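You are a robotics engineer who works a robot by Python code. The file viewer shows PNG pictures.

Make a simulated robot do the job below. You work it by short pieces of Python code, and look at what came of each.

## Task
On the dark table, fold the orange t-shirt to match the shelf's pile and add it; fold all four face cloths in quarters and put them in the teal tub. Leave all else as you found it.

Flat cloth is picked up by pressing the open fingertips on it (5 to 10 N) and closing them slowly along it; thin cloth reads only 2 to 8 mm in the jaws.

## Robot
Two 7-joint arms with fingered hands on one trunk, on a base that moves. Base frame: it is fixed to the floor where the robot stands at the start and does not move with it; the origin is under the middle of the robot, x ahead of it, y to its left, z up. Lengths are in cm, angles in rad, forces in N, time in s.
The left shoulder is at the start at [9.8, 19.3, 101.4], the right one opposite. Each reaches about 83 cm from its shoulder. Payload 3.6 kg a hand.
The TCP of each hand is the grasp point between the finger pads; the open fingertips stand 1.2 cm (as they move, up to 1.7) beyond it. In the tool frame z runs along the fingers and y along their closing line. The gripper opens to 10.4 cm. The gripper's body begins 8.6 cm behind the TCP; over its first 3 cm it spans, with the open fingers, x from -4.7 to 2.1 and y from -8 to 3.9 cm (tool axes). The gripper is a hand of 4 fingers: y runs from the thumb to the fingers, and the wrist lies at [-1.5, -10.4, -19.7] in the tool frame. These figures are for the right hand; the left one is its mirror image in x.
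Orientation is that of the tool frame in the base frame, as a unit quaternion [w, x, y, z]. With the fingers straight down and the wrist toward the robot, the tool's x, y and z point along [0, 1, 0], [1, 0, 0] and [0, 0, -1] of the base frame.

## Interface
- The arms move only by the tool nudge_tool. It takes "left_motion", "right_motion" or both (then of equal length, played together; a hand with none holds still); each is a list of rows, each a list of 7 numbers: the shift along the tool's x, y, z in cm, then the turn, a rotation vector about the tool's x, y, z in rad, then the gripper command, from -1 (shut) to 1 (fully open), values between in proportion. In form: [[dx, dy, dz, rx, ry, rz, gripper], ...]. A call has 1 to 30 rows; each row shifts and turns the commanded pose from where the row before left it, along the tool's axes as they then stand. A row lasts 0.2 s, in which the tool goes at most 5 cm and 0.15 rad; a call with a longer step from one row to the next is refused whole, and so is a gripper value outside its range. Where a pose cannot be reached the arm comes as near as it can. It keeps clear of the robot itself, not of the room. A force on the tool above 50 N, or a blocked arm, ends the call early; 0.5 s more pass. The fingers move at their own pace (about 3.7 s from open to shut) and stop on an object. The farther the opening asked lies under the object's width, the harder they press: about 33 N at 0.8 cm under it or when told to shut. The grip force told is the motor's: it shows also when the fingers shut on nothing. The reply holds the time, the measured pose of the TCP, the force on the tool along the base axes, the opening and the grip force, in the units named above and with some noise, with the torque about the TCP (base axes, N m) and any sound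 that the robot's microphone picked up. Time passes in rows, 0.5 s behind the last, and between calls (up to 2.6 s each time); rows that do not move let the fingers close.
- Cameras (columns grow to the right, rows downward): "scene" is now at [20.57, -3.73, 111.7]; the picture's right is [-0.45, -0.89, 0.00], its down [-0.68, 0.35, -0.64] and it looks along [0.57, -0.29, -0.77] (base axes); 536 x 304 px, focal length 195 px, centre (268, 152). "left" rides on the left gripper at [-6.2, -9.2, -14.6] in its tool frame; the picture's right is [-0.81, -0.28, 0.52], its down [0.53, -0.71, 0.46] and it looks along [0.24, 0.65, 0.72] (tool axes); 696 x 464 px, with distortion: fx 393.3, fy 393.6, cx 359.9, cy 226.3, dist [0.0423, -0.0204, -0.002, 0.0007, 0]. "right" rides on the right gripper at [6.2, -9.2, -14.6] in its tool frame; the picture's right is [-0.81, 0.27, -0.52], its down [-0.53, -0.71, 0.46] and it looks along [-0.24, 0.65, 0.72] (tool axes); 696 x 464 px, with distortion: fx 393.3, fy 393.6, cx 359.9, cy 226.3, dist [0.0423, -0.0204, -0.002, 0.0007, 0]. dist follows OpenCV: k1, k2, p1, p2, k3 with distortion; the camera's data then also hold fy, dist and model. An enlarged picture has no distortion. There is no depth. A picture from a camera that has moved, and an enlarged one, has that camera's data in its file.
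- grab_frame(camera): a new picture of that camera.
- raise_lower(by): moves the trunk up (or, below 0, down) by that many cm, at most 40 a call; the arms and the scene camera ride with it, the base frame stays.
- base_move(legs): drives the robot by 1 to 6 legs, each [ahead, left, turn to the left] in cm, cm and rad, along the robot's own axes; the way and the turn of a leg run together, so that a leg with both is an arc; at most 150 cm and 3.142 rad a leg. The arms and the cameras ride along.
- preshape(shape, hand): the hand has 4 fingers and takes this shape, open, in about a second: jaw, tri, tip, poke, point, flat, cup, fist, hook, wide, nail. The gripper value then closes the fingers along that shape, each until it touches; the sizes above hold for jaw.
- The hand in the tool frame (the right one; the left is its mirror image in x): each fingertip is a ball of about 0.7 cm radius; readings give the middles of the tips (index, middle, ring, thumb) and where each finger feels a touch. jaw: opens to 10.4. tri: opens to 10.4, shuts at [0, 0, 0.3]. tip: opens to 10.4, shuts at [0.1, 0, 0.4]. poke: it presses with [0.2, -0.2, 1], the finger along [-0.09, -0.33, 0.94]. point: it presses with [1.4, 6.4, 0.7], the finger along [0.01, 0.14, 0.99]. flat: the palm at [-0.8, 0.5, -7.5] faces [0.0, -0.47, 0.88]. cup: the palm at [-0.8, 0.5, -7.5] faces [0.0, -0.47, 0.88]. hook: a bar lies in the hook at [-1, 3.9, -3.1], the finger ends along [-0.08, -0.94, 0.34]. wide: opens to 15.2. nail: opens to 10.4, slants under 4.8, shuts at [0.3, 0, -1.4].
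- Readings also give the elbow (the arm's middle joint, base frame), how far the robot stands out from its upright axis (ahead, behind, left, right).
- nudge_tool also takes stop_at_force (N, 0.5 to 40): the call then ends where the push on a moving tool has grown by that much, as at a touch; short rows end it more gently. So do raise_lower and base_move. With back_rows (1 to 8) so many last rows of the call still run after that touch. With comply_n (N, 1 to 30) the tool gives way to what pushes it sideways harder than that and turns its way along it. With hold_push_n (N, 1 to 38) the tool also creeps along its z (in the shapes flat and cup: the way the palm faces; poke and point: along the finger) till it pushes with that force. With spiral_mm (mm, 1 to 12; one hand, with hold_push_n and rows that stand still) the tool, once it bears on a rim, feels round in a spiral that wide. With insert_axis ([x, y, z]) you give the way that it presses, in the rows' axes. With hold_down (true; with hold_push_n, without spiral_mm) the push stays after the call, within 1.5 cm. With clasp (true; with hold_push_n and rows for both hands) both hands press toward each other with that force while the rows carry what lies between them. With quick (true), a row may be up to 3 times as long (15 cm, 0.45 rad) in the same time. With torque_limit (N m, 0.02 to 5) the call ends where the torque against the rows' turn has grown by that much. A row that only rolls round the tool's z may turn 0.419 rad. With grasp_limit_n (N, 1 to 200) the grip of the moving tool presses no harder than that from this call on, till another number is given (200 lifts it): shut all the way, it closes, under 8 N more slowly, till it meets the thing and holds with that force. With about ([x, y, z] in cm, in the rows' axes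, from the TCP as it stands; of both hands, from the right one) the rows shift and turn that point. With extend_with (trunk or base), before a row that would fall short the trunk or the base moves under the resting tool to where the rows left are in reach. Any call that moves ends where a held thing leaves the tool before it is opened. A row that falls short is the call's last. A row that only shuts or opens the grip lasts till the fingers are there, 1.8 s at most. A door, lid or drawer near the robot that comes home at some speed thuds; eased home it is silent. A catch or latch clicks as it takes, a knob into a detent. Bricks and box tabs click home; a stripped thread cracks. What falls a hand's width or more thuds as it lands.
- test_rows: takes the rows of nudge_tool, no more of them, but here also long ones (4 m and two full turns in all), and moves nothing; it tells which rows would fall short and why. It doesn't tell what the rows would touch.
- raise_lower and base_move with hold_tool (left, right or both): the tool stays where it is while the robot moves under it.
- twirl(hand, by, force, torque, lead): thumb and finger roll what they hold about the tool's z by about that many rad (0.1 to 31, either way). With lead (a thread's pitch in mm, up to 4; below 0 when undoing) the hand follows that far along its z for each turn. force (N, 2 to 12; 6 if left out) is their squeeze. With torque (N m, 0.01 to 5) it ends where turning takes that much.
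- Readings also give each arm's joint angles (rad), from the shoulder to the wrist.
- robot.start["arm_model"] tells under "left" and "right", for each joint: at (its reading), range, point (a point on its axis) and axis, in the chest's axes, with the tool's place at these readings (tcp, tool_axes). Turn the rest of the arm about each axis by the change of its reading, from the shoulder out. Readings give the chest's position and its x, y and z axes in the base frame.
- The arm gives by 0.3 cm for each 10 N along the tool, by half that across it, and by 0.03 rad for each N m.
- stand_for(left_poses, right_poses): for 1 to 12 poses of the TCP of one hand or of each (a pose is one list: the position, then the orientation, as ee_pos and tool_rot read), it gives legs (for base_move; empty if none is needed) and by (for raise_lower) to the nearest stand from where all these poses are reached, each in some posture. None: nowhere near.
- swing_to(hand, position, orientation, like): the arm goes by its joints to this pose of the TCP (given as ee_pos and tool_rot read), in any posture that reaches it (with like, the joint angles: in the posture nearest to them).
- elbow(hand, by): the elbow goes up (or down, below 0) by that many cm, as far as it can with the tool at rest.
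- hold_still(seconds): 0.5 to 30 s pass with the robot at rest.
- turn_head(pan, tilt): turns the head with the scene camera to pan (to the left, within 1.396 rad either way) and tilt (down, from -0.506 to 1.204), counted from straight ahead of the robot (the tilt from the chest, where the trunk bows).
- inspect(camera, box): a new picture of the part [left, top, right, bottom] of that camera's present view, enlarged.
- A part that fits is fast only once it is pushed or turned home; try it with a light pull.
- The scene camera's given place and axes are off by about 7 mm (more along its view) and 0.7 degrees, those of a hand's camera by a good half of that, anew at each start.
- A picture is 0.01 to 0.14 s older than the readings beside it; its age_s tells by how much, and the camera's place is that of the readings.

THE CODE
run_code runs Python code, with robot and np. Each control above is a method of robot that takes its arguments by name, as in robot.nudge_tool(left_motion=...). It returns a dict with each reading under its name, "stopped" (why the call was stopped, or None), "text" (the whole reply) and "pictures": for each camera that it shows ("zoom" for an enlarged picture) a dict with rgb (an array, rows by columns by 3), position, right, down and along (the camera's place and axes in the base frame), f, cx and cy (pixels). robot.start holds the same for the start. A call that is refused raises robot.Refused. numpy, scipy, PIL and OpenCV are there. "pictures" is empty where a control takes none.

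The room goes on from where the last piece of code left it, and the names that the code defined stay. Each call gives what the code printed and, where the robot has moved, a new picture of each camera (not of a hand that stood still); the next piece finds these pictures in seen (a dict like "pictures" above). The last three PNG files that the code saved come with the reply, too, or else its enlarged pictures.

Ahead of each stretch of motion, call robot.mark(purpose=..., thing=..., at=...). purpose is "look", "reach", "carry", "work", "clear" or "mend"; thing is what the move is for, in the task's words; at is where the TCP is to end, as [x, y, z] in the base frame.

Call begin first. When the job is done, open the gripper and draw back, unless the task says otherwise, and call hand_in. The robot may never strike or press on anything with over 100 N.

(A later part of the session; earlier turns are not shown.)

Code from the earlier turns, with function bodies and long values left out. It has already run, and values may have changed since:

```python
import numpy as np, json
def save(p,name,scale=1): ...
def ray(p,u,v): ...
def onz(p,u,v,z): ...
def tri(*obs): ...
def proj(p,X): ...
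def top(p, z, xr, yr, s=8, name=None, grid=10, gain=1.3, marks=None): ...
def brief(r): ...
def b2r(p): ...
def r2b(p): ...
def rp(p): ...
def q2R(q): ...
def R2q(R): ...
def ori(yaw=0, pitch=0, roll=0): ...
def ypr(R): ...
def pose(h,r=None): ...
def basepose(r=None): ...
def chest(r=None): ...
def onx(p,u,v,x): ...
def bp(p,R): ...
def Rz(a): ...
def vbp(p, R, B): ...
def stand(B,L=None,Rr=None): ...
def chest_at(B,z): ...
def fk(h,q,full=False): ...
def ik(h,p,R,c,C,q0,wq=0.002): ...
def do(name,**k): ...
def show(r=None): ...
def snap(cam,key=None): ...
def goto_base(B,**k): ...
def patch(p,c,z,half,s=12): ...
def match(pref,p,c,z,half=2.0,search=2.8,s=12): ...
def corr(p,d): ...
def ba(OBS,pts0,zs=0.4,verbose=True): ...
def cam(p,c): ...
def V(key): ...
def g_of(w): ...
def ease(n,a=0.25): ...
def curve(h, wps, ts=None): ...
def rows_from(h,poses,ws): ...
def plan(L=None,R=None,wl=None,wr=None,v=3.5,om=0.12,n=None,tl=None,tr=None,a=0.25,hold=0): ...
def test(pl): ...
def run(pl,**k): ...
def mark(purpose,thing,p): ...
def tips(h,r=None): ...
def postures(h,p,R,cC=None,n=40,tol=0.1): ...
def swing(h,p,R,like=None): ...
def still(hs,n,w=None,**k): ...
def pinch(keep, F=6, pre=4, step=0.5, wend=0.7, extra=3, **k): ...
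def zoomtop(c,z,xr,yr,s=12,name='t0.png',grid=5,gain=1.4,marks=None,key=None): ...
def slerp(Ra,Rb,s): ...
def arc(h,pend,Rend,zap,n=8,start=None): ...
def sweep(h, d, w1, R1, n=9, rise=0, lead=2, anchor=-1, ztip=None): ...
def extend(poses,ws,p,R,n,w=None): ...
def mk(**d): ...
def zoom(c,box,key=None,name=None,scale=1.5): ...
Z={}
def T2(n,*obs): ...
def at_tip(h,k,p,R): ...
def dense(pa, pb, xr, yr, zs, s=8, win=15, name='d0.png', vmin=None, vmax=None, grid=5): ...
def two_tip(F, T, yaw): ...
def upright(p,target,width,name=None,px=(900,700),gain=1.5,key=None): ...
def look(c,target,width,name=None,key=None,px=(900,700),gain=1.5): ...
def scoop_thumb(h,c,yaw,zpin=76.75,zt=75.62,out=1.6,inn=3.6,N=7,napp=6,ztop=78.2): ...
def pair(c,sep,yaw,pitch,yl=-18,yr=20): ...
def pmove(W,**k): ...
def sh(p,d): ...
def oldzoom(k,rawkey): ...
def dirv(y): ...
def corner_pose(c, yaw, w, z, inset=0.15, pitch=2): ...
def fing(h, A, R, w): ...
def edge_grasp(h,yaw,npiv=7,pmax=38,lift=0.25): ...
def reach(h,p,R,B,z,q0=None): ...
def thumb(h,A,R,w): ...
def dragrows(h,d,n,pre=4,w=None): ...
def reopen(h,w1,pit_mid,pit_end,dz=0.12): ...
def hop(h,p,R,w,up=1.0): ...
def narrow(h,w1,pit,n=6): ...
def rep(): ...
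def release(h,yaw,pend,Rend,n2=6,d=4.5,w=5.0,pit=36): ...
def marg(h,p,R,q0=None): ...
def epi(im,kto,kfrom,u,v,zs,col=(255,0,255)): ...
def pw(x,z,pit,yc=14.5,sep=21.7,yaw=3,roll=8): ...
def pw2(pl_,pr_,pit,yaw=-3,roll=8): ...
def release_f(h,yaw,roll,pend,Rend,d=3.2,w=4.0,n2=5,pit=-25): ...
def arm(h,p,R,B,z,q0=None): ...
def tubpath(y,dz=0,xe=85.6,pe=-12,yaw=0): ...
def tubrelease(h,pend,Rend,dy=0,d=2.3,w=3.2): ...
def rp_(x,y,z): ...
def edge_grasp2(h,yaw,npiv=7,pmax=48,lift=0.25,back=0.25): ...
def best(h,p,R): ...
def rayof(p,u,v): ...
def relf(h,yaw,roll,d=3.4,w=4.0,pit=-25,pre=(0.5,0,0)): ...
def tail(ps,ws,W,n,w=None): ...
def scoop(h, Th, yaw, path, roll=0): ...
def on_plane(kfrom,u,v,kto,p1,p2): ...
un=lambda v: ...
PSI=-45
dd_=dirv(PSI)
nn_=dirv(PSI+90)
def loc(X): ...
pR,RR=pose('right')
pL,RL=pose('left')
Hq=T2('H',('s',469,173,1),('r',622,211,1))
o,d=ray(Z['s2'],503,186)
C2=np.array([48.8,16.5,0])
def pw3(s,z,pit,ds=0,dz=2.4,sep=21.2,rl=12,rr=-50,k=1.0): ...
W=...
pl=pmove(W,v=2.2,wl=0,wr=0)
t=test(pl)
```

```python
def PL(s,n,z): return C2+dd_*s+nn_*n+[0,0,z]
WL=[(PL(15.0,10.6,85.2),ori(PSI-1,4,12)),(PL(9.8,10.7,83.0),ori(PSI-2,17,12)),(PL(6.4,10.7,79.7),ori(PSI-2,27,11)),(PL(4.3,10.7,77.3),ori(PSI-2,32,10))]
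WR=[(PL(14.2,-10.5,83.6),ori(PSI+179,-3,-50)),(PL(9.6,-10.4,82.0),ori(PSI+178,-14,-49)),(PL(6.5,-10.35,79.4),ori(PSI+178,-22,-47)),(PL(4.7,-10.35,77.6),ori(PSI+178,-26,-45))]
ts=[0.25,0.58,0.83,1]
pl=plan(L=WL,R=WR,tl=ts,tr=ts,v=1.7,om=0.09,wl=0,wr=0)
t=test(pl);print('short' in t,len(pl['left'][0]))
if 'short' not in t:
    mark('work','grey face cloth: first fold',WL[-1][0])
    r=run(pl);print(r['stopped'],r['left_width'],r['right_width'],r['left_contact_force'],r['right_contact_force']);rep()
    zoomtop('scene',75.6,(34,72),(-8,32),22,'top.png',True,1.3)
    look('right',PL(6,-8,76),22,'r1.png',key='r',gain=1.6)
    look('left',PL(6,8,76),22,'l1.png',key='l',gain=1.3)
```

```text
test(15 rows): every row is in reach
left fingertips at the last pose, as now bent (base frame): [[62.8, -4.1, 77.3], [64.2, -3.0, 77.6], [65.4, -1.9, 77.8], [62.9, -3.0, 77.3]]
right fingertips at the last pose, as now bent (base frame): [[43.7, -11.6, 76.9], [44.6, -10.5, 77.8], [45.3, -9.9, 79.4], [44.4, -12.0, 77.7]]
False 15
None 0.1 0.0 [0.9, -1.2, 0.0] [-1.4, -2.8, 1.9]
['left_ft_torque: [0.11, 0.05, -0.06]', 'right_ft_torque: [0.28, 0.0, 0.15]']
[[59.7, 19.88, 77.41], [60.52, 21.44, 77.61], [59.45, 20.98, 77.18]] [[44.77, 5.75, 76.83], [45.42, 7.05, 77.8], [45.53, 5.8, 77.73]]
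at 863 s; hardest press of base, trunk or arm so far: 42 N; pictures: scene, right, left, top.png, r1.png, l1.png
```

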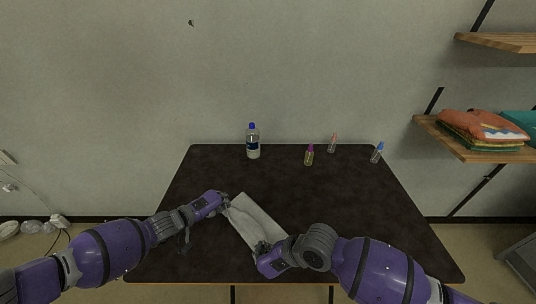

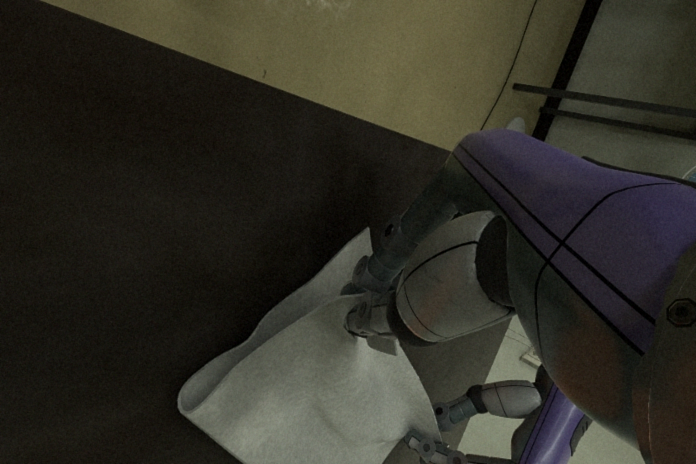

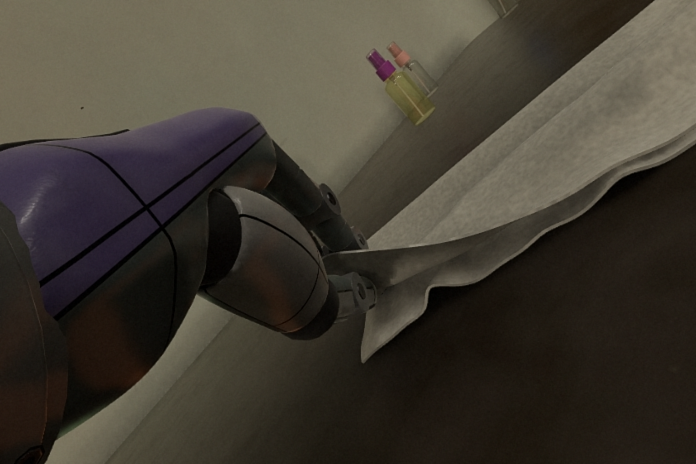

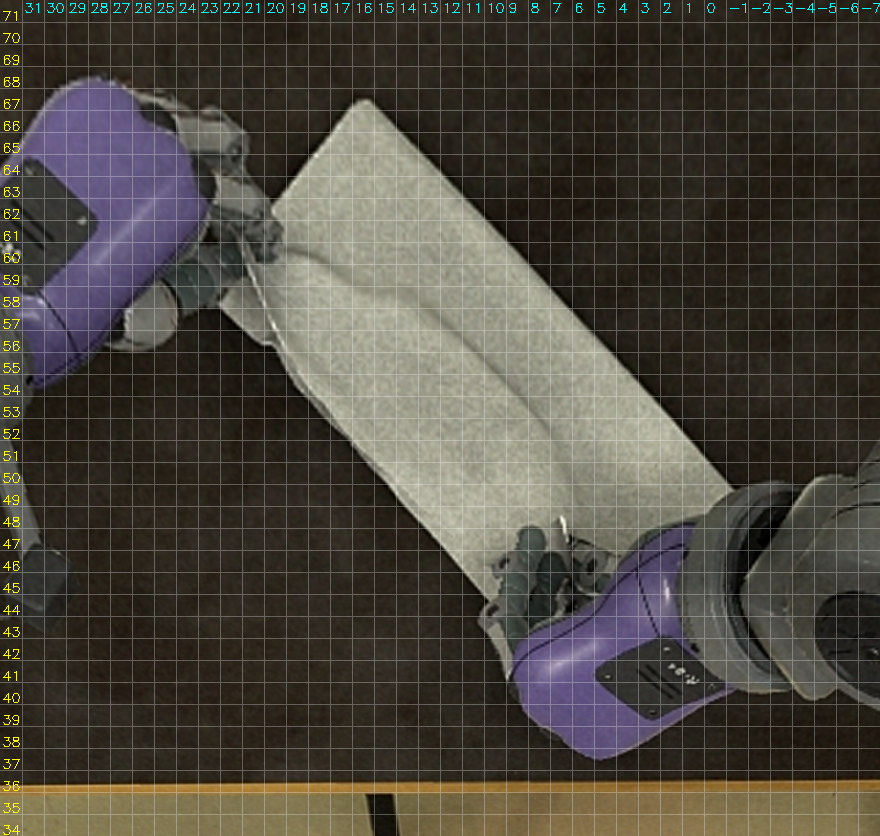

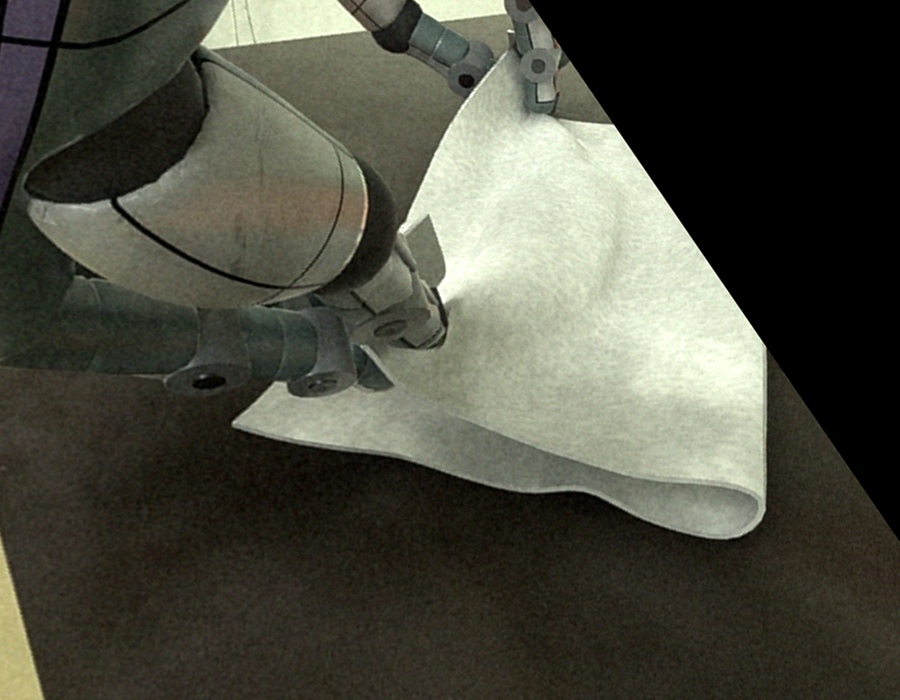

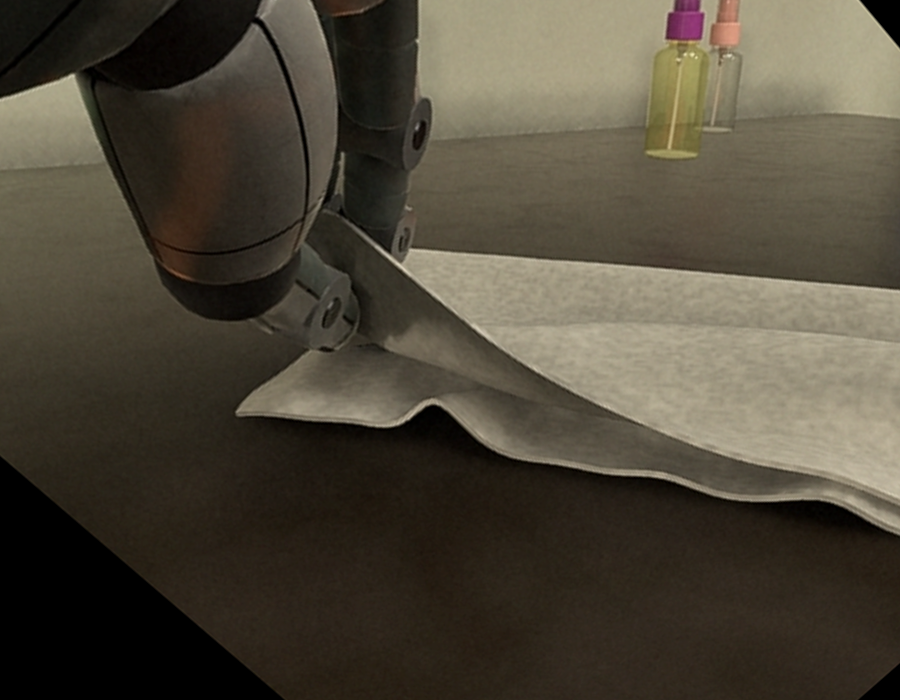

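```python
psR,wsR=relf('right',PSI+178,-42,d=3.6,w=4.0,pit=-26,pre=tuple(-dd_*0.3))
psL,wsL=sweep('left',-dd_*3.4,4.0,ori(PSI-2,30,10),n=10,lead=5,anchor=-1)
pl=mk(left=(psL,wsL),right=(psR,wsR))
t=test(pl);print('short' in t)
for p,R in psR[::3]: print(p.round(1))
for p,R in psL[::3]: print(p.round(1))
```

```text
test(10 rows): every row is in reach
left fingertips at the last pose, as now bent (base frame): [[62.1, -2.5, 78.2], [63.4, -1.4, 78.4], [64.6, -0.4, 78.7], [62.1, -1.4, 78.0]]
right fingertips at the last pose, as now bent (base frame): [[42.9, -9.5, 77.7], [43.9, -8.5, 78.5], [44.6, -7.9, 80.1], [43.6, -9.8, 78.5]]
False
[44.8  5.9 77.6]
[45.2  5.5 78. ]
[44.8  6.  78.3]
[43.3  7.5 78.4]
[59.5 20.9 77.4]
[60.  20.4 77.8]
[59.5 20.8 78.2]
[58.1 22.2 78.2]
at 863 s; hardest press of base, trunk or arm so far: 42 N; pictures: scene
```

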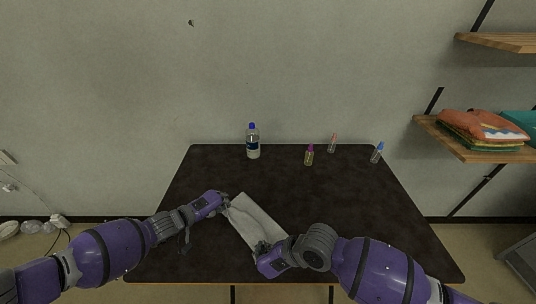

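```python
mark('clear','grey face cloth',psL[-1][0])
r=run(pl);print(r['stopped'],r['left_width'],r['right_width'],r['left_contact_force'],r['right_contact_force']);rep()
zoomtop('scene',75.6,(34,72),(-8,32),22,'top.png',True,1.3)
look('right',PL(5,-9,76),20,'r1.png',key='r',gain=1.6)
look('left',PL(5,9,76),20,'l1.png',key='l',gain=1.5)
```

```text
None 3.82 3.95 [1.2, -1.0, -0.4] [-1.4, -2.4, 2.1]
['left_ft_torque: [0.05, 0.05, -0.1]', 'right_ft_torque: [0.25, -0.02, 0.11]']
[[59.48, 19.89, 79.06], [60.7, 21.14, 79.36], [56.64, 23.92, 76.54]] [[41.8, 8.99, 76.67], [42.35, 10.2, 77.66], [45.21, 5.8, 79.43]]
at 866 s; hardest press of base, trunk or arm so far: 42 N; pictures: scene, right, left, top.png, r1.png, l1.png
```

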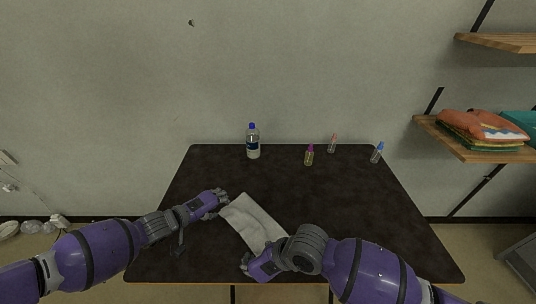

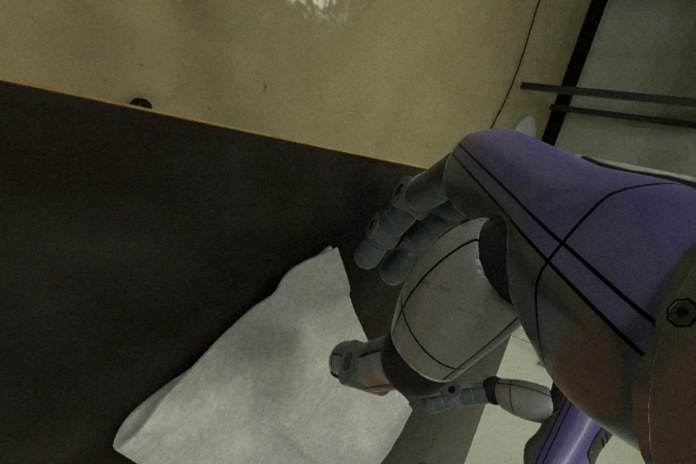

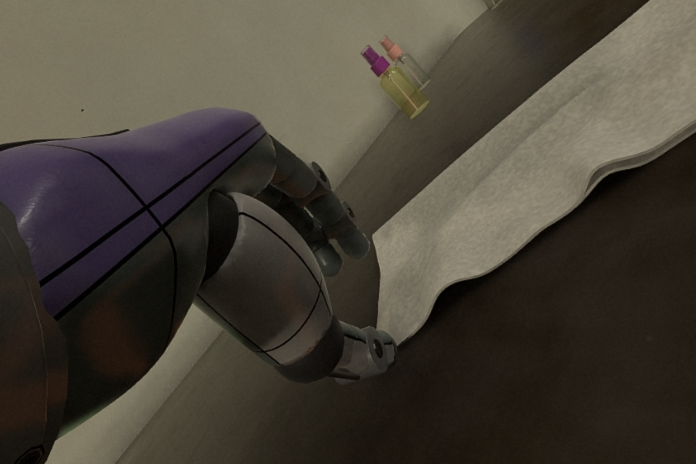

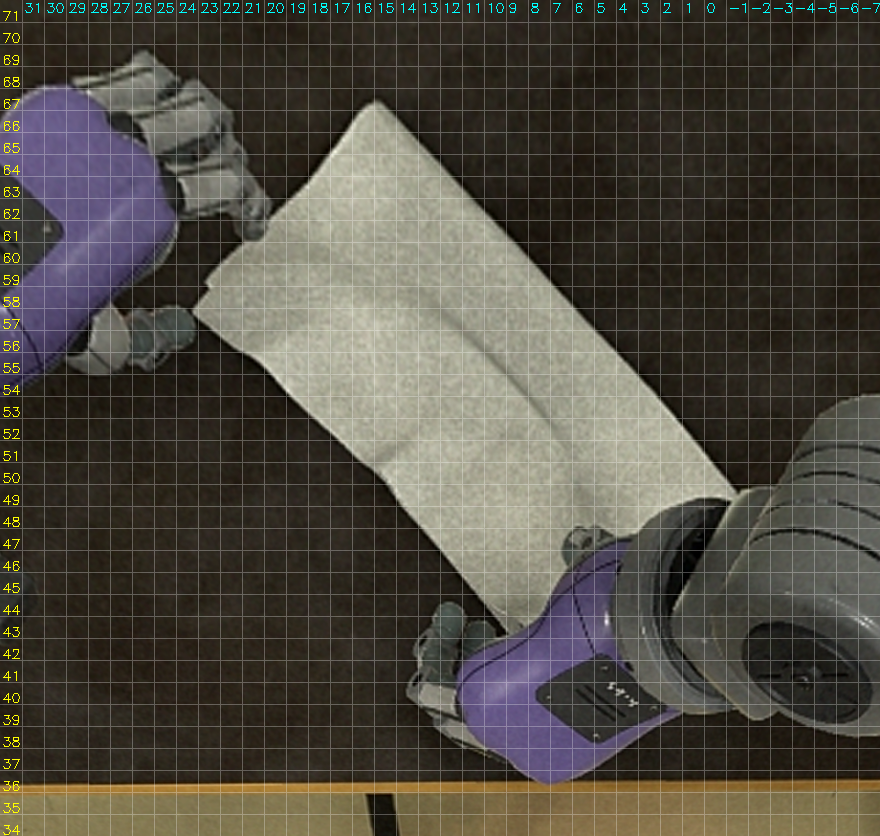

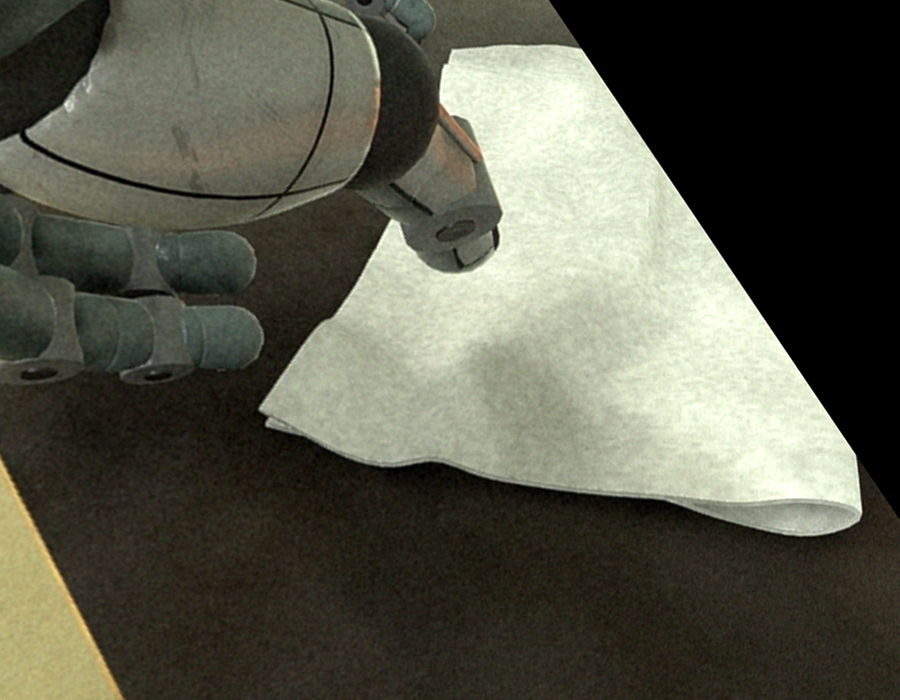

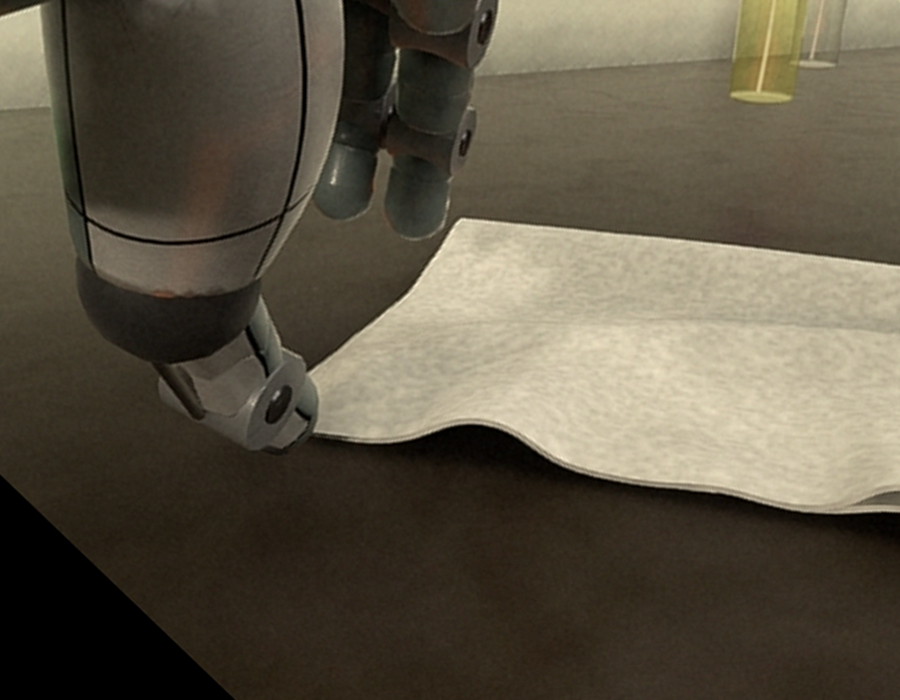

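```python
import linecache
ks=[k for k in linecache.cache if k.startswith('code')]
ks.sort(key=lambda k:int(k[4:]))
hit=[k for k in ks if 'stop_at_force=6' in ''.join(linecache.getlines(k))]
print(len(ks),hit)
i=ks.index(hit[-2]) if hit[-1]==ks[-1] else ks.index(hit[-1])
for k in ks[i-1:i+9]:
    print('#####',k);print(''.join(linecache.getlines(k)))
```

```text
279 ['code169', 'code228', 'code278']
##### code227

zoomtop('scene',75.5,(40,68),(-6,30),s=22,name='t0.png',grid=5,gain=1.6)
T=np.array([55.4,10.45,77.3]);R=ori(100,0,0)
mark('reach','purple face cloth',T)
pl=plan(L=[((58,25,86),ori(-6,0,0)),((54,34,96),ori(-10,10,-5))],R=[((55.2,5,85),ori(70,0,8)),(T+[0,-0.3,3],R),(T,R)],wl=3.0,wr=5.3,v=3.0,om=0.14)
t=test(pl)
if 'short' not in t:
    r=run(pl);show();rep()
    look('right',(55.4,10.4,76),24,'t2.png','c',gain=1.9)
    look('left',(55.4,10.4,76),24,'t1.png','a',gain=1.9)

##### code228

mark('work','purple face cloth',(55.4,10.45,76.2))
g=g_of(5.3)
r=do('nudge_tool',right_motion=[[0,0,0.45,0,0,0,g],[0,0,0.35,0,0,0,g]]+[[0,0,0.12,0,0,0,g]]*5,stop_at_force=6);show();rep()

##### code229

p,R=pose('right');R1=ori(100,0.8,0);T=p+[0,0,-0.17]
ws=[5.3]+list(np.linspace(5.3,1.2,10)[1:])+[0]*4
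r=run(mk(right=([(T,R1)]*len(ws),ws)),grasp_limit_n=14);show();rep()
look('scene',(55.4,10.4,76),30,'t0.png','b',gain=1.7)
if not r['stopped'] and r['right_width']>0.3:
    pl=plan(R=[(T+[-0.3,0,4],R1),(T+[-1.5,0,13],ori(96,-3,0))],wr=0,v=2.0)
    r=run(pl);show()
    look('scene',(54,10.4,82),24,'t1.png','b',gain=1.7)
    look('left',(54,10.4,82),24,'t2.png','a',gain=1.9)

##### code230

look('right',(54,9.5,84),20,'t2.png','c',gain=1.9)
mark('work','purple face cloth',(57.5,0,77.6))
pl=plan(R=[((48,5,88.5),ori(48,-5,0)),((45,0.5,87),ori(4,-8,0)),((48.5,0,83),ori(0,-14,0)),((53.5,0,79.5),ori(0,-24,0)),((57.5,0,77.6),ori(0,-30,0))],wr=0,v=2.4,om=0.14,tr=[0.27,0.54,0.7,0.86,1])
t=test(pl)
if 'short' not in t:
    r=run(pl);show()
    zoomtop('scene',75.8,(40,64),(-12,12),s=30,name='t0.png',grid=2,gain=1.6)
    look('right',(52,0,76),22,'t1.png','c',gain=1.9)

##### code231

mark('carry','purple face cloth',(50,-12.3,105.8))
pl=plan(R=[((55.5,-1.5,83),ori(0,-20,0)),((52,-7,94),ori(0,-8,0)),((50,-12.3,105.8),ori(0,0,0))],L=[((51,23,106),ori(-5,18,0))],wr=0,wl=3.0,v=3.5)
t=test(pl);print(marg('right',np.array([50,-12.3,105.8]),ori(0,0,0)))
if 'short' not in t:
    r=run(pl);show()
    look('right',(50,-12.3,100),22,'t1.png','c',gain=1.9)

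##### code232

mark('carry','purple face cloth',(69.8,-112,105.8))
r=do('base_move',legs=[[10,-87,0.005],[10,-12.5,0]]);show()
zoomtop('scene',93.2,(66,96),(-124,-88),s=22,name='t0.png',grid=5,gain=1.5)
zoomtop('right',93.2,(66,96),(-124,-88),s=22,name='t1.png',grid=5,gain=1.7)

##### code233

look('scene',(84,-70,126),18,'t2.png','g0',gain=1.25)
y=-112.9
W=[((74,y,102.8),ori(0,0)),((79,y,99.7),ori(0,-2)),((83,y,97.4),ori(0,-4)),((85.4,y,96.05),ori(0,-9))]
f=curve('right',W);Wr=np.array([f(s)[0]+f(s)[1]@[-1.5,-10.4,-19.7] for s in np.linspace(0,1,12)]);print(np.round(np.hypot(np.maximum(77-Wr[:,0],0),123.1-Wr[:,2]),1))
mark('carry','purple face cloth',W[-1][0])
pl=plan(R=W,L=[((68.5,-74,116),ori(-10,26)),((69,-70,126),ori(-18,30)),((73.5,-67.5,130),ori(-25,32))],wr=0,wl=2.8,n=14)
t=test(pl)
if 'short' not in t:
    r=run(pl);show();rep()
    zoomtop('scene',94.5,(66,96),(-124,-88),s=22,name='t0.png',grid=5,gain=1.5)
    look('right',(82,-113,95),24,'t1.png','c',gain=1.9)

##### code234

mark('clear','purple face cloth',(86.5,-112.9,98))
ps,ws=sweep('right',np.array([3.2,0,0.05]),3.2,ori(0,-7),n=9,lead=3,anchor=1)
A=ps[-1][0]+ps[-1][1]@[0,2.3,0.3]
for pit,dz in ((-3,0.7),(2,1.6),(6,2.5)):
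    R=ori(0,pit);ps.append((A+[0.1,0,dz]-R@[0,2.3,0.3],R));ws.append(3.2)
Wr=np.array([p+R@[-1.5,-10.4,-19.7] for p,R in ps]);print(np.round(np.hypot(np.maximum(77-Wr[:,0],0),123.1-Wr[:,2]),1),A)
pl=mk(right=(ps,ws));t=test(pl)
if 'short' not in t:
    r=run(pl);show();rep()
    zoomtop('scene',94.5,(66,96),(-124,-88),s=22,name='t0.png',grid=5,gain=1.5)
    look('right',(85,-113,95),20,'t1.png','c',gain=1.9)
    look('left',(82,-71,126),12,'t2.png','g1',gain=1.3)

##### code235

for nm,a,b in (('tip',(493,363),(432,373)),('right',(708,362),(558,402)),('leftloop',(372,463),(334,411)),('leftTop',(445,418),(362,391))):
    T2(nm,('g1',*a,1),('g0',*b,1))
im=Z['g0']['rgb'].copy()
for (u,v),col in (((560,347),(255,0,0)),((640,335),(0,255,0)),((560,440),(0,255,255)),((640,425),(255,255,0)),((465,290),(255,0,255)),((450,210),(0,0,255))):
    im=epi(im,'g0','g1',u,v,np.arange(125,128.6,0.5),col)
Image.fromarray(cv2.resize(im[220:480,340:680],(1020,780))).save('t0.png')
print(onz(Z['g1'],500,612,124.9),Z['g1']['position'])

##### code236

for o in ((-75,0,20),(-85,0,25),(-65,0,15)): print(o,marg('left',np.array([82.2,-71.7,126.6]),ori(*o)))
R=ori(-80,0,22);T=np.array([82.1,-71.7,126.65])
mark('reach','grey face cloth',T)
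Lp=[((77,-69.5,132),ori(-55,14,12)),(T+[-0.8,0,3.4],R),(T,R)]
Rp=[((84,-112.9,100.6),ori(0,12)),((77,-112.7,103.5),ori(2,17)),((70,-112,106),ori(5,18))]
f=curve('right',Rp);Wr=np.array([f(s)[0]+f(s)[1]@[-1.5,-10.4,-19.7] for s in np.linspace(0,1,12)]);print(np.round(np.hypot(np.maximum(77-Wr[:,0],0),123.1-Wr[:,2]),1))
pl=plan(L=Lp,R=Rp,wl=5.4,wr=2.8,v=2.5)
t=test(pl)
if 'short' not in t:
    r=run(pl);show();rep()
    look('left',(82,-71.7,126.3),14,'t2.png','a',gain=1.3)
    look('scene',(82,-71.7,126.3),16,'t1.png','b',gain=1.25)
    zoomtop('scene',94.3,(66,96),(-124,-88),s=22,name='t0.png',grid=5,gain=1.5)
at 866 s; hardest press of base, trunk or arm so far: 42 N; pictures: none, as the robot has not moved
```

```python
def l2(X): return np.round([(X-C2)@dd_,(X-C2)@nn_],2)
cG=onz(Z['r'],260,410,75.6);cG2=onz(Z['r'],266,427,75.1);cF=onz(Z['r'],862,512,75.8);cm=onz(Z['r'],560,492,75.3)
print('G',cG.round(1),l2(cG),l2(cG2),'F',cF.round(1),l2(cF),l2(cm))
for nm,X in (('E top',(57.7,23.1,0)),('K low',(59.1,22.6,0)),('fold left',(67.4,14.9,0)),('left mid',(63.5,18.3,0)),('G old',(42.2,7.1,0)),('fold r',(50.2,-0.8,0)),('edge mid',(50.5,14.7,0))): print(nm,l2(np.array(X)))
print(l2(onz(Z['l'],460,219,76.1)),l2(onz(Z['l'],400,305,75.5)),l2(onz(Z['l'],313,435,75.4)))
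```

```text
G [41.8  7.7 75.6] [  1.27 -11.17] [  1.33 -11.14] F [49.4 -1.6 75.8] [ 13.23 -12.41] [  7.7  -12.28]
E top [ 1.63 10.96]
K low [ 2.97 11.6 ]
fold left [14.28 12.02]
left mid [ 9.12 11.67]
G old [  1.98 -11.31]
fold r [ 13.22 -11.24]
edge mid [ 2.47 -0.07]
[13.88 12.04] [ 8.09 11.58] [ 1.53 10.59]
at 866 s; hardest press of base, trunk or arm so far: 42 N; pictures: none, as the robot has not moved
```

```python
T=PL(7.3,-0.2,77.3);R=ori(43.5,0,0)
Lp=[((57.6,23.0,83),ori(-42,28,9)),((54,25.5,95),ori(-20,22,3)),((49.5,26.5,105),ori(-5,18,0))]
Rp=[((44.2,7.3,82.5),ori(120,-21,-35)),((49.5,8.8,84.2),ori(76,-7,-11)),(T+[-0.4,-0.3,3],ori(46,0,-1)),(T,R)]
pl=plan(L=Lp,R=Rp,wl=lambda s:4-s,wr=lambda s:min(5.3,4+4*s),v=3.0,om=0.14)
t=test(pl);print(T,len(pl['left'][0]))
if 'short' not in t:
    mark('reach','grey face cloth',T)
    r=run(pl);show();rep()
    zoomtop('scene',75.6,(34,72),(-8,32),22,'top.png',True,1.3)
    look('right',T+[0,0,-1.5],28,'r1.png',key='r',gain=1.5)
    look('left',T+[0,0,-1.5],32,'l1.png',key='l',gain=1.3)
```

```text
test(18 rows): every row is in reach
left fingertips at the last pose, as now bent (base frame): [[58.0, 4.2, 105.4], [58.8, 5.7, 105.4], [59.5, 7.1, 105.8], [53.6, 7.1, 103.8]]
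right fingertips at the last pose, as now bent (base frame): [[56.4, -8.3, 76.9], [57.0, -9.9, 76.9], [57.7, -11.5, 77.3], [51.5, -10.9, 77.0]]
[53.82  11.197 77.3  ] 18
L [ 49.58  26.55 105.02] ypr [-4.9 17.8 -0.1] F [ 1.1 -0.3 -0.3] w 2.99 g 0.1 q [ 0.96  1.11 -0.61  2.38  0.57 -1.28  0.95]
R [53.78 11.19 77.25] ypr [43.9 -0.2 -0.1] F [0.1 0.  0.1] w 5.23 g 0.0 q [ 0.87  0.08 -0.74  1.28  0.45 -0.99 -0.11]
t 869.7 base [1.504 5.782 0.002] chest [  4.9   5.4 124.8] out [59.0, 26.0, 54.0, 27.0]
  >> left joints allow a turn about the tool's z of: [4.014, -0.873]
  >> right joints allow a turn about the tool's z of: [1.222, -1.047]
  >> hardest press of base, trunk or arm so far: 42 N
  >> stops so far: 1
['left_ft_torque: [0.07, 0.05, 0.01]', 'right_ft_torque: [0.0, 0.05, 0.01]']
[[51.76, 25.69, 105.29], [51.91, 27.45, 105.3], [47.5, 26.73, 104.06]] [[55.7, 13.95, 76.86], [56.95, 12.66, 76.85], [51.25, 8.78, 76.94]]
at 870 s; hardest press of base, trunk or arm so far: 42 N; pictures: scene, right, left, top.png, r1.png, l1.png
```

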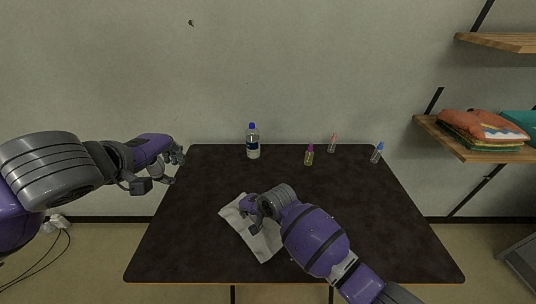

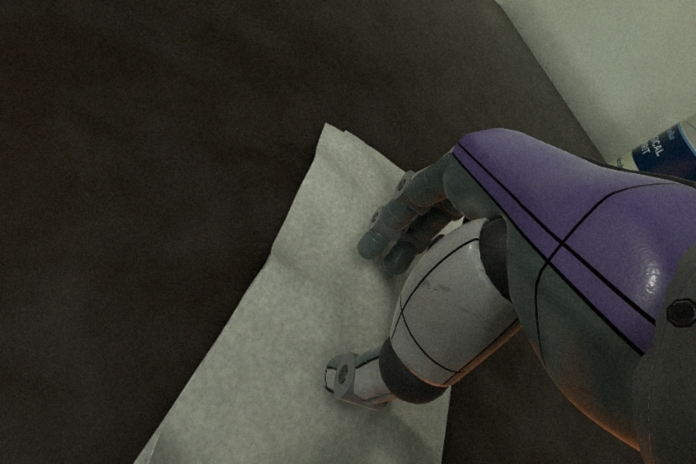

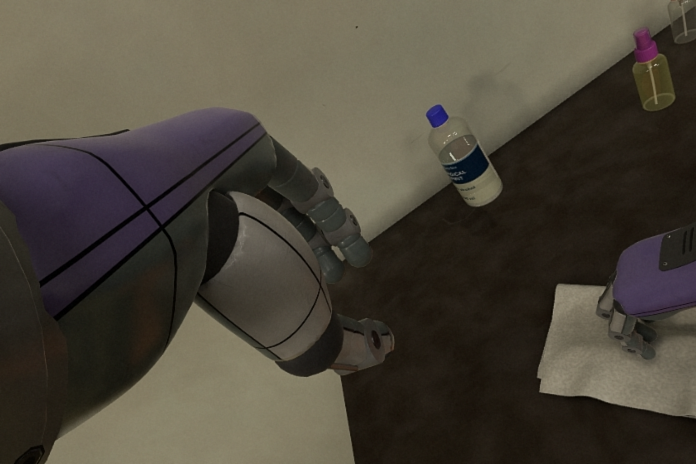

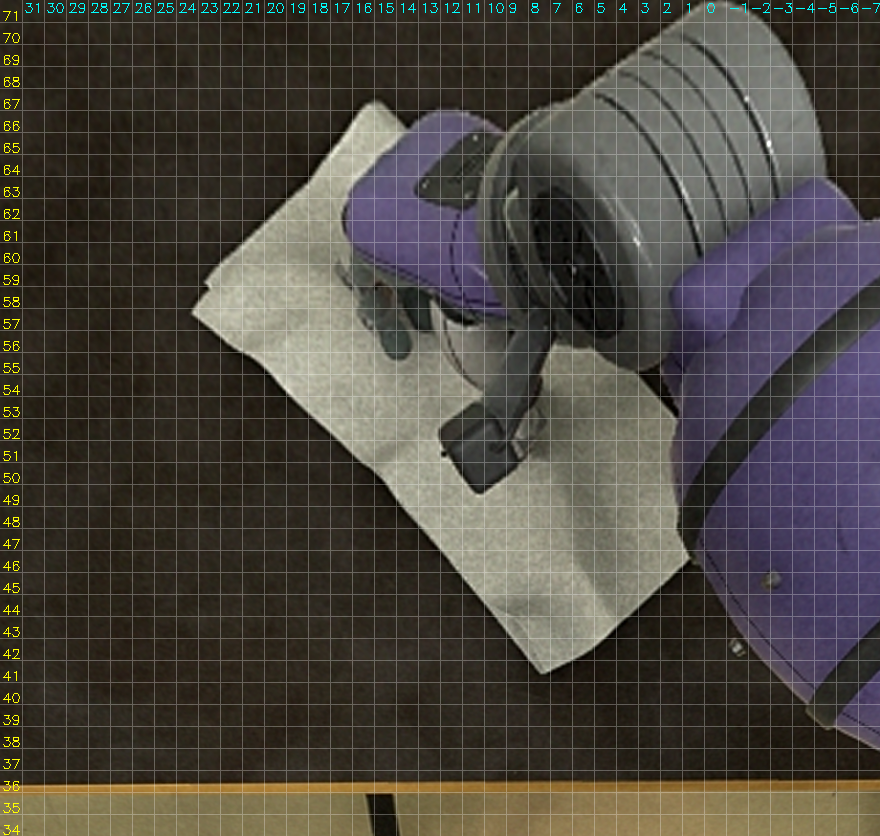

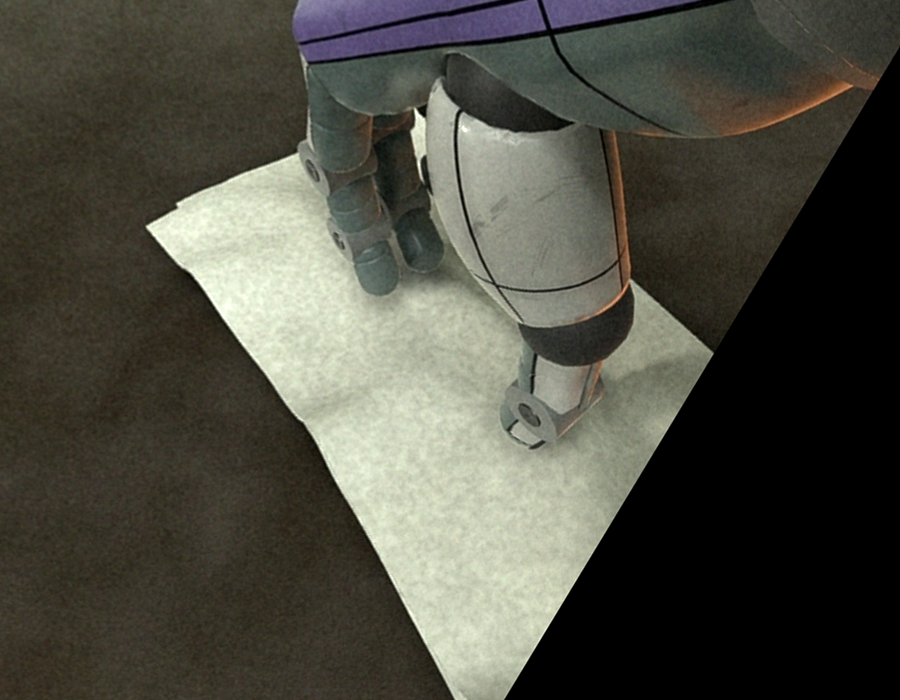

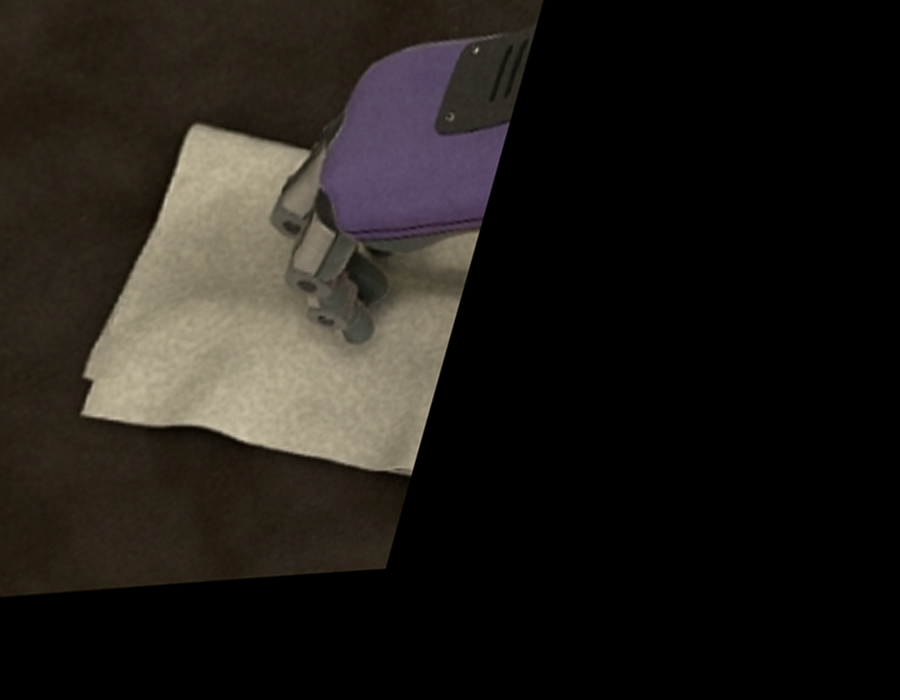

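```python
mark('work','grey face cloth',(53.8,11.2,76.2))
g=g_of(5.3)
r=do('nudge_tool',right_motion=[[0,0,0.45,0,0,0,g],[0,0,0.35,0,0,0,g]]+[[0,0,0.12,0,0,0,g]]*5,stop_at_force=6);show();rep()
```

```text
STOPPED: stopped in row 7 (right hand): the force on the tool changed by as much as was asked; the commanded pose now lies on the row's line, as far along as the tool got
L [ 49.55  26.55 104.99] ypr [-5.  17.8 -0.1] F [ 1.1 -0.4 -0.3] w 2.99 g 0.1 q [ 0.96  1.11 -0.61  2.38  0.57 -1.28  0.95]
R [53.85 11.24 76.26] ypr [43.9 -0.1 -0.2] F [-0.4 -0.1  1.1] w 5.3 g 0.0 q [ 0.87  0.07 -0.74  1.25  0.45 -0.96 -0.12]
t 871.8 base [1.504 5.782 0.002] chest [  4.9   5.4 124.8] out [59.0, 26.0, 54.0, 27.0]
  >> right joints allow a turn about the tool's z of: [1.222, -1.047]
  >> hardest press of base, trunk or arm so far: 42 N
  >> stops so far: 1
  >> stopped in row 7 (right hand): the force on the tool changed by as much as was asked; the commanded pose now lies on the row's line, as far along as the tool got
['left_ft_torque: [0.08, 0.06, 0.01]', 'right_ft_torque: [0.0, 0.0, -0.02]']
[[51.73, 25.68, 105.26], [51.88, 27.44, 105.27], [47.47, 26.73, 104.03]] [[55.88, 14.0, 75.81], [57.02, 12.7, 75.87], [51.31, 8.83, 75.95]]
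at 872 s; hardest press of base, trunk or arm so far: 42 N; pictures: scene, right
```

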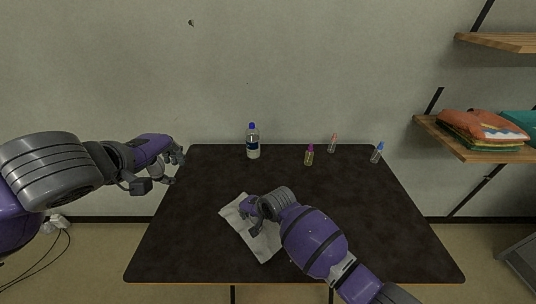

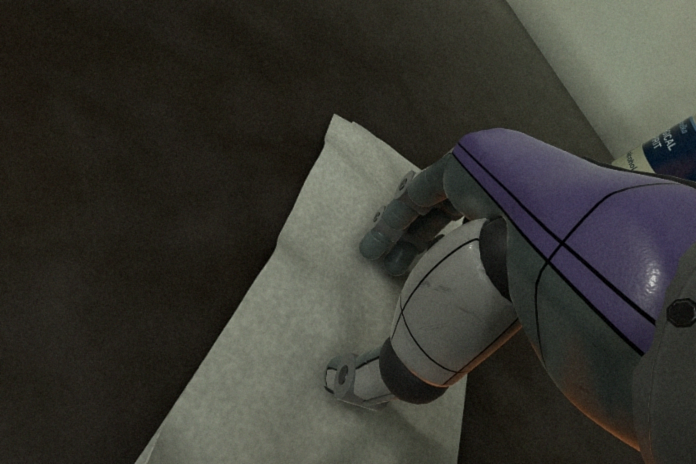

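```python
p,R=pose('right');R1=ori(43.7,0.8,0);T=p+[0,0,-0.18]
ws=[5.3]+list(np.linspace(5.3,1.2,10)[1:])+[0]*4
r=run(mk(right=([(T,R1)]*len(ws),ws)),grasp_limit_n=14);show();rep()
look('right',T,26,'t0.png','c',gain=1.5)
if not r['stopped'] and r['right_width']>0.3:
    pl=plan(R=[(T+[-0.3,-0.1,4],R1),(T+[-1.8,-0.8,13],ori(40,-3,0))],wr=0,v=2.0)
    r=run(pl);show()
    look('scene',T+[-1.5,-0.6,6],24,'t1.png','b',gain=1.3)
    look('left',T+[-1.5,-0.6,6],24,'t2.png','a',gain=1.3)
```

```text
L [ 49.55  26.55 105.  ] ypr [-5.  17.8 -0.1] F [ 1.2 -0.4 -0.4] w 2.99 g 0.1 q [ 0.96  1.11 -0.61  2.38  0.57 -1.28  0.95]
R [53.81 11.18 76.16] ypr [43.3  1.   0.2] F [-0.4 -0.2  3.3] w 0.99 g 13.7 q [ 0.86  0.08 -0.73  1.26  0.45 -0.94 -0.12]
t 876.1 base [1.504 5.782 0.002] chest [  4.9   5.4 124.8] out [58.0, 26.0, 54.0, 27.0]
  >> left_mean force: [1.01, -0.91, -0.27]
  >> right_mean force: [0.05, 0.04, 2.98]
  >> right joints allow a turn about the tool's z of: [1.222, -1.047]
  >> hardest press of base, trunk or arm so far: 42 N
  >> stops so far: 1
['left_ft_torque: [0.08, 0.05, 0.0]', 'right_ft_torque: [0.0, -0.03, -0.01]']
[[51.73, 25.68, 105.27], [51.88, 27.44, 105.28], [47.47, 26.73, 104.04]] [[54.15, 12.33, 75.9], [55.35, 11.23, 75.93], [53.46, 11.03, 76.18]]
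L [ 49.57  26.57 104.99] ypr [-5.  17.8 -0.1] F [ 1.2 -0.4 -0.2] w 2.99 g 0.0 q [ 0.96  1.11 -0.61  2.38  0.57 -1.28  0.95]
R [51.98 10.47 89.  ] ypr [39.9 -3.  -0.3] F [-0.2  0.4 -0.2] w 0.68 g 13.7 q [ 1.01  0.18 -0.81  1.65  0.49 -1.38  0.19]
t 878.3 base [1.504 5.782 0.002] chest [  4.9   5.4 124.8] out [56.0, 26.0, 54.0, 30.0]
  >> right joints allow a turn about the tool's z of: [1.745, -1.745]
  >> hardest press of base, trunk or arm so far: 42 N
  >> stops so far: 1
at 880 s; hardest press of base, trunk or arm so far: 42 N; pictures: scene, right, t0.png, t1.png, t2.png
```

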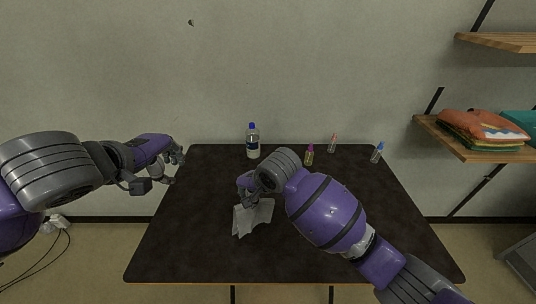

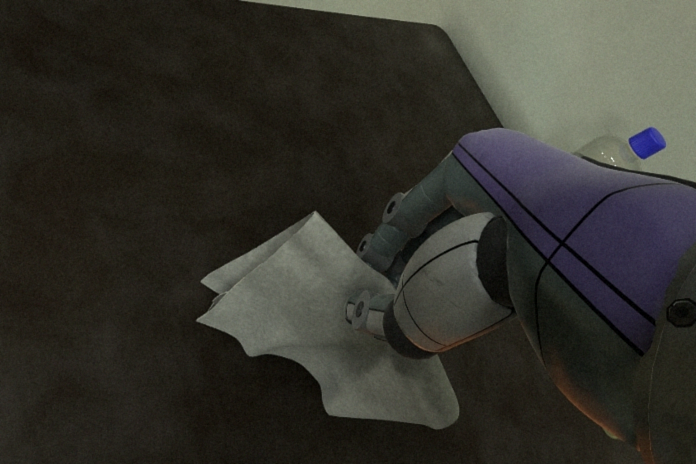

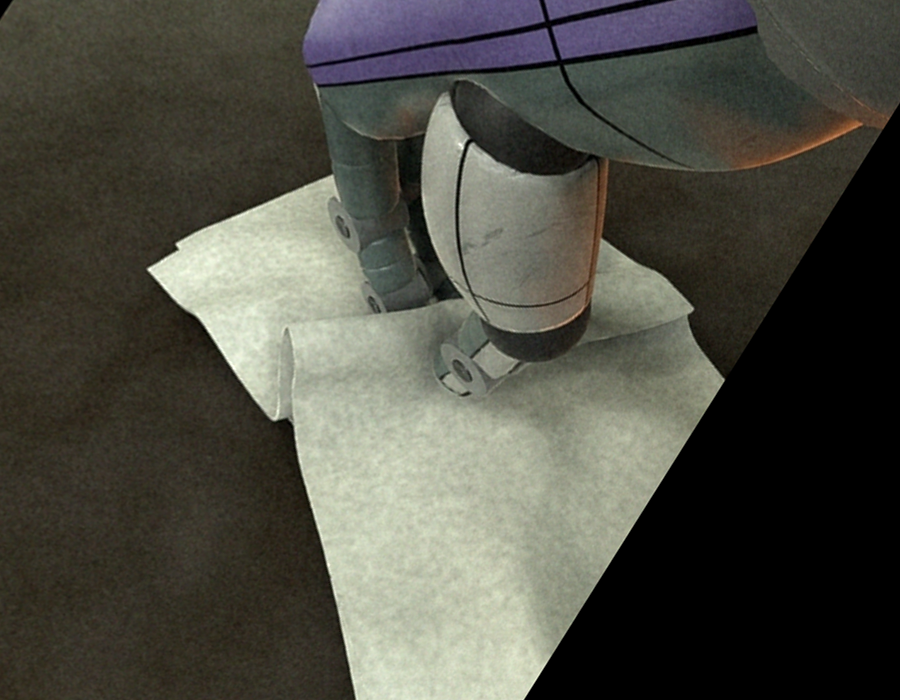

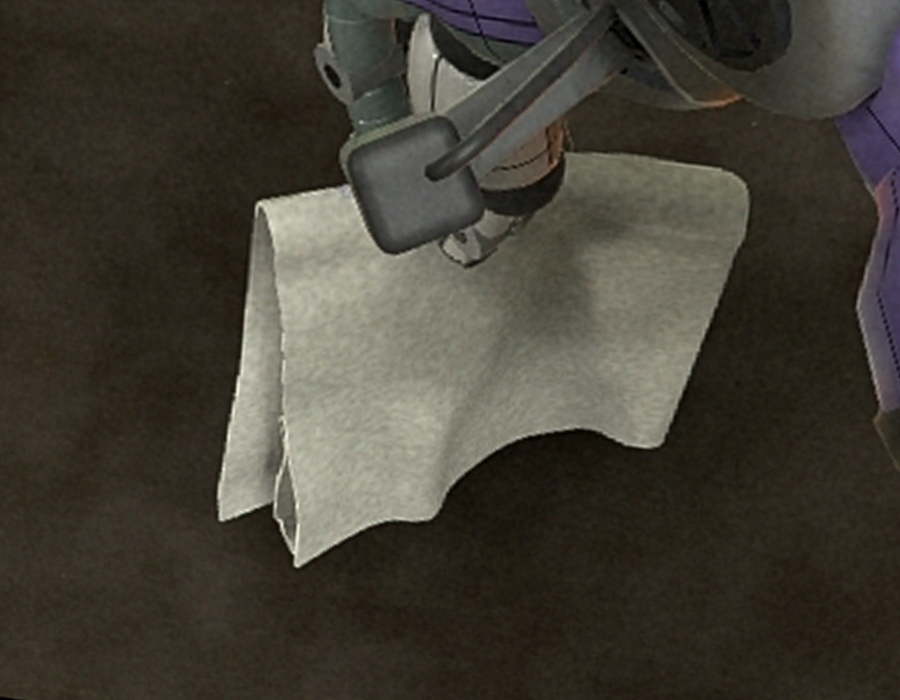

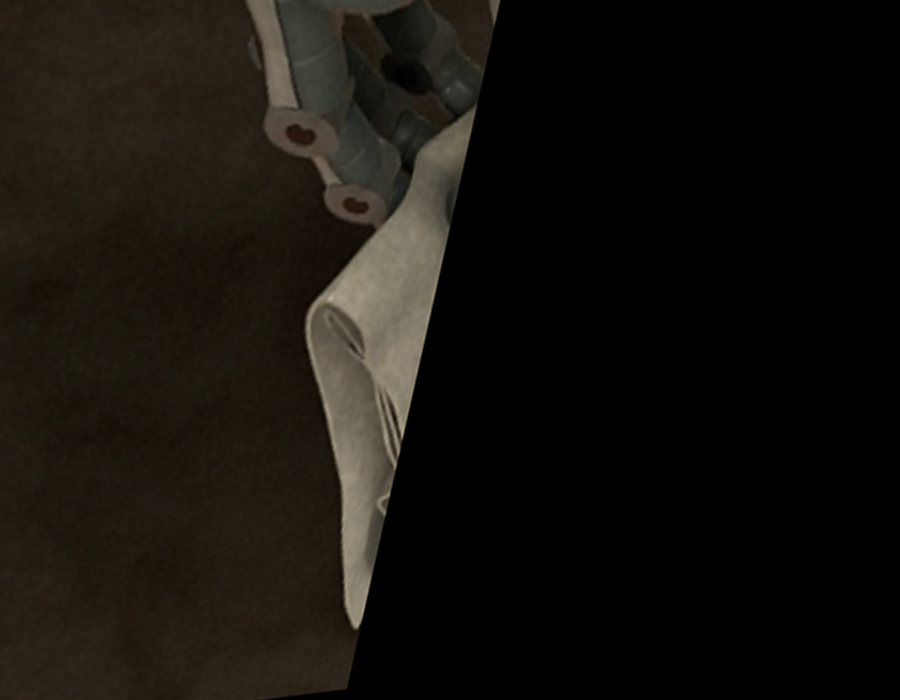

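```python
p,R=pose('right')
look('right',p+[0,0,-5],24,'t0.png','c',gain=1.6)
print(R.round(2))
sp=cam(snap('right'),'right')
Z['rr']=sp
for nm,a,b in (('near low',(297,567),(197,321)),('far low',(220,520),(201,283)),('top',(258,203),(316,211)),('near low fold',(660,447),(328,415)),('top fold',(745,190),(455,420))):
    X=T2(nm,('b',*a,1),('rr',*b,1));print('   tool',(R.T@(X-p)).round(1))
```

```text
[[-0.64  0.77 -0.04]
 [ 0.77  0.64 -0.04]
 [-0.01 -0.05 -1.  ]]
near low [47.17 13.98 78.39] [0.02, 0.02]
   tool [ 5.8 -0.9 10.6]
far low [48.19 16.26 78.46] [0.05, 0.05]
   tool [ 6.9  1.4 10.4]
top [50.63 14.95 90.17] [0.05, 0.05]
   tool [ 4.3  1.8 -1.3]
near low fold [53.38  4.75 76.81] [0.02, 0.02]
   tool [-5.2 -2.  12.3]
top fold [53.97  3.58 88.55] [0.05, 0.05]
   tool [-6.6 -2.9  0.6]
at 880 s; hardest press of base, trunk or arm so far: 42 N; pictures: t0.png
```

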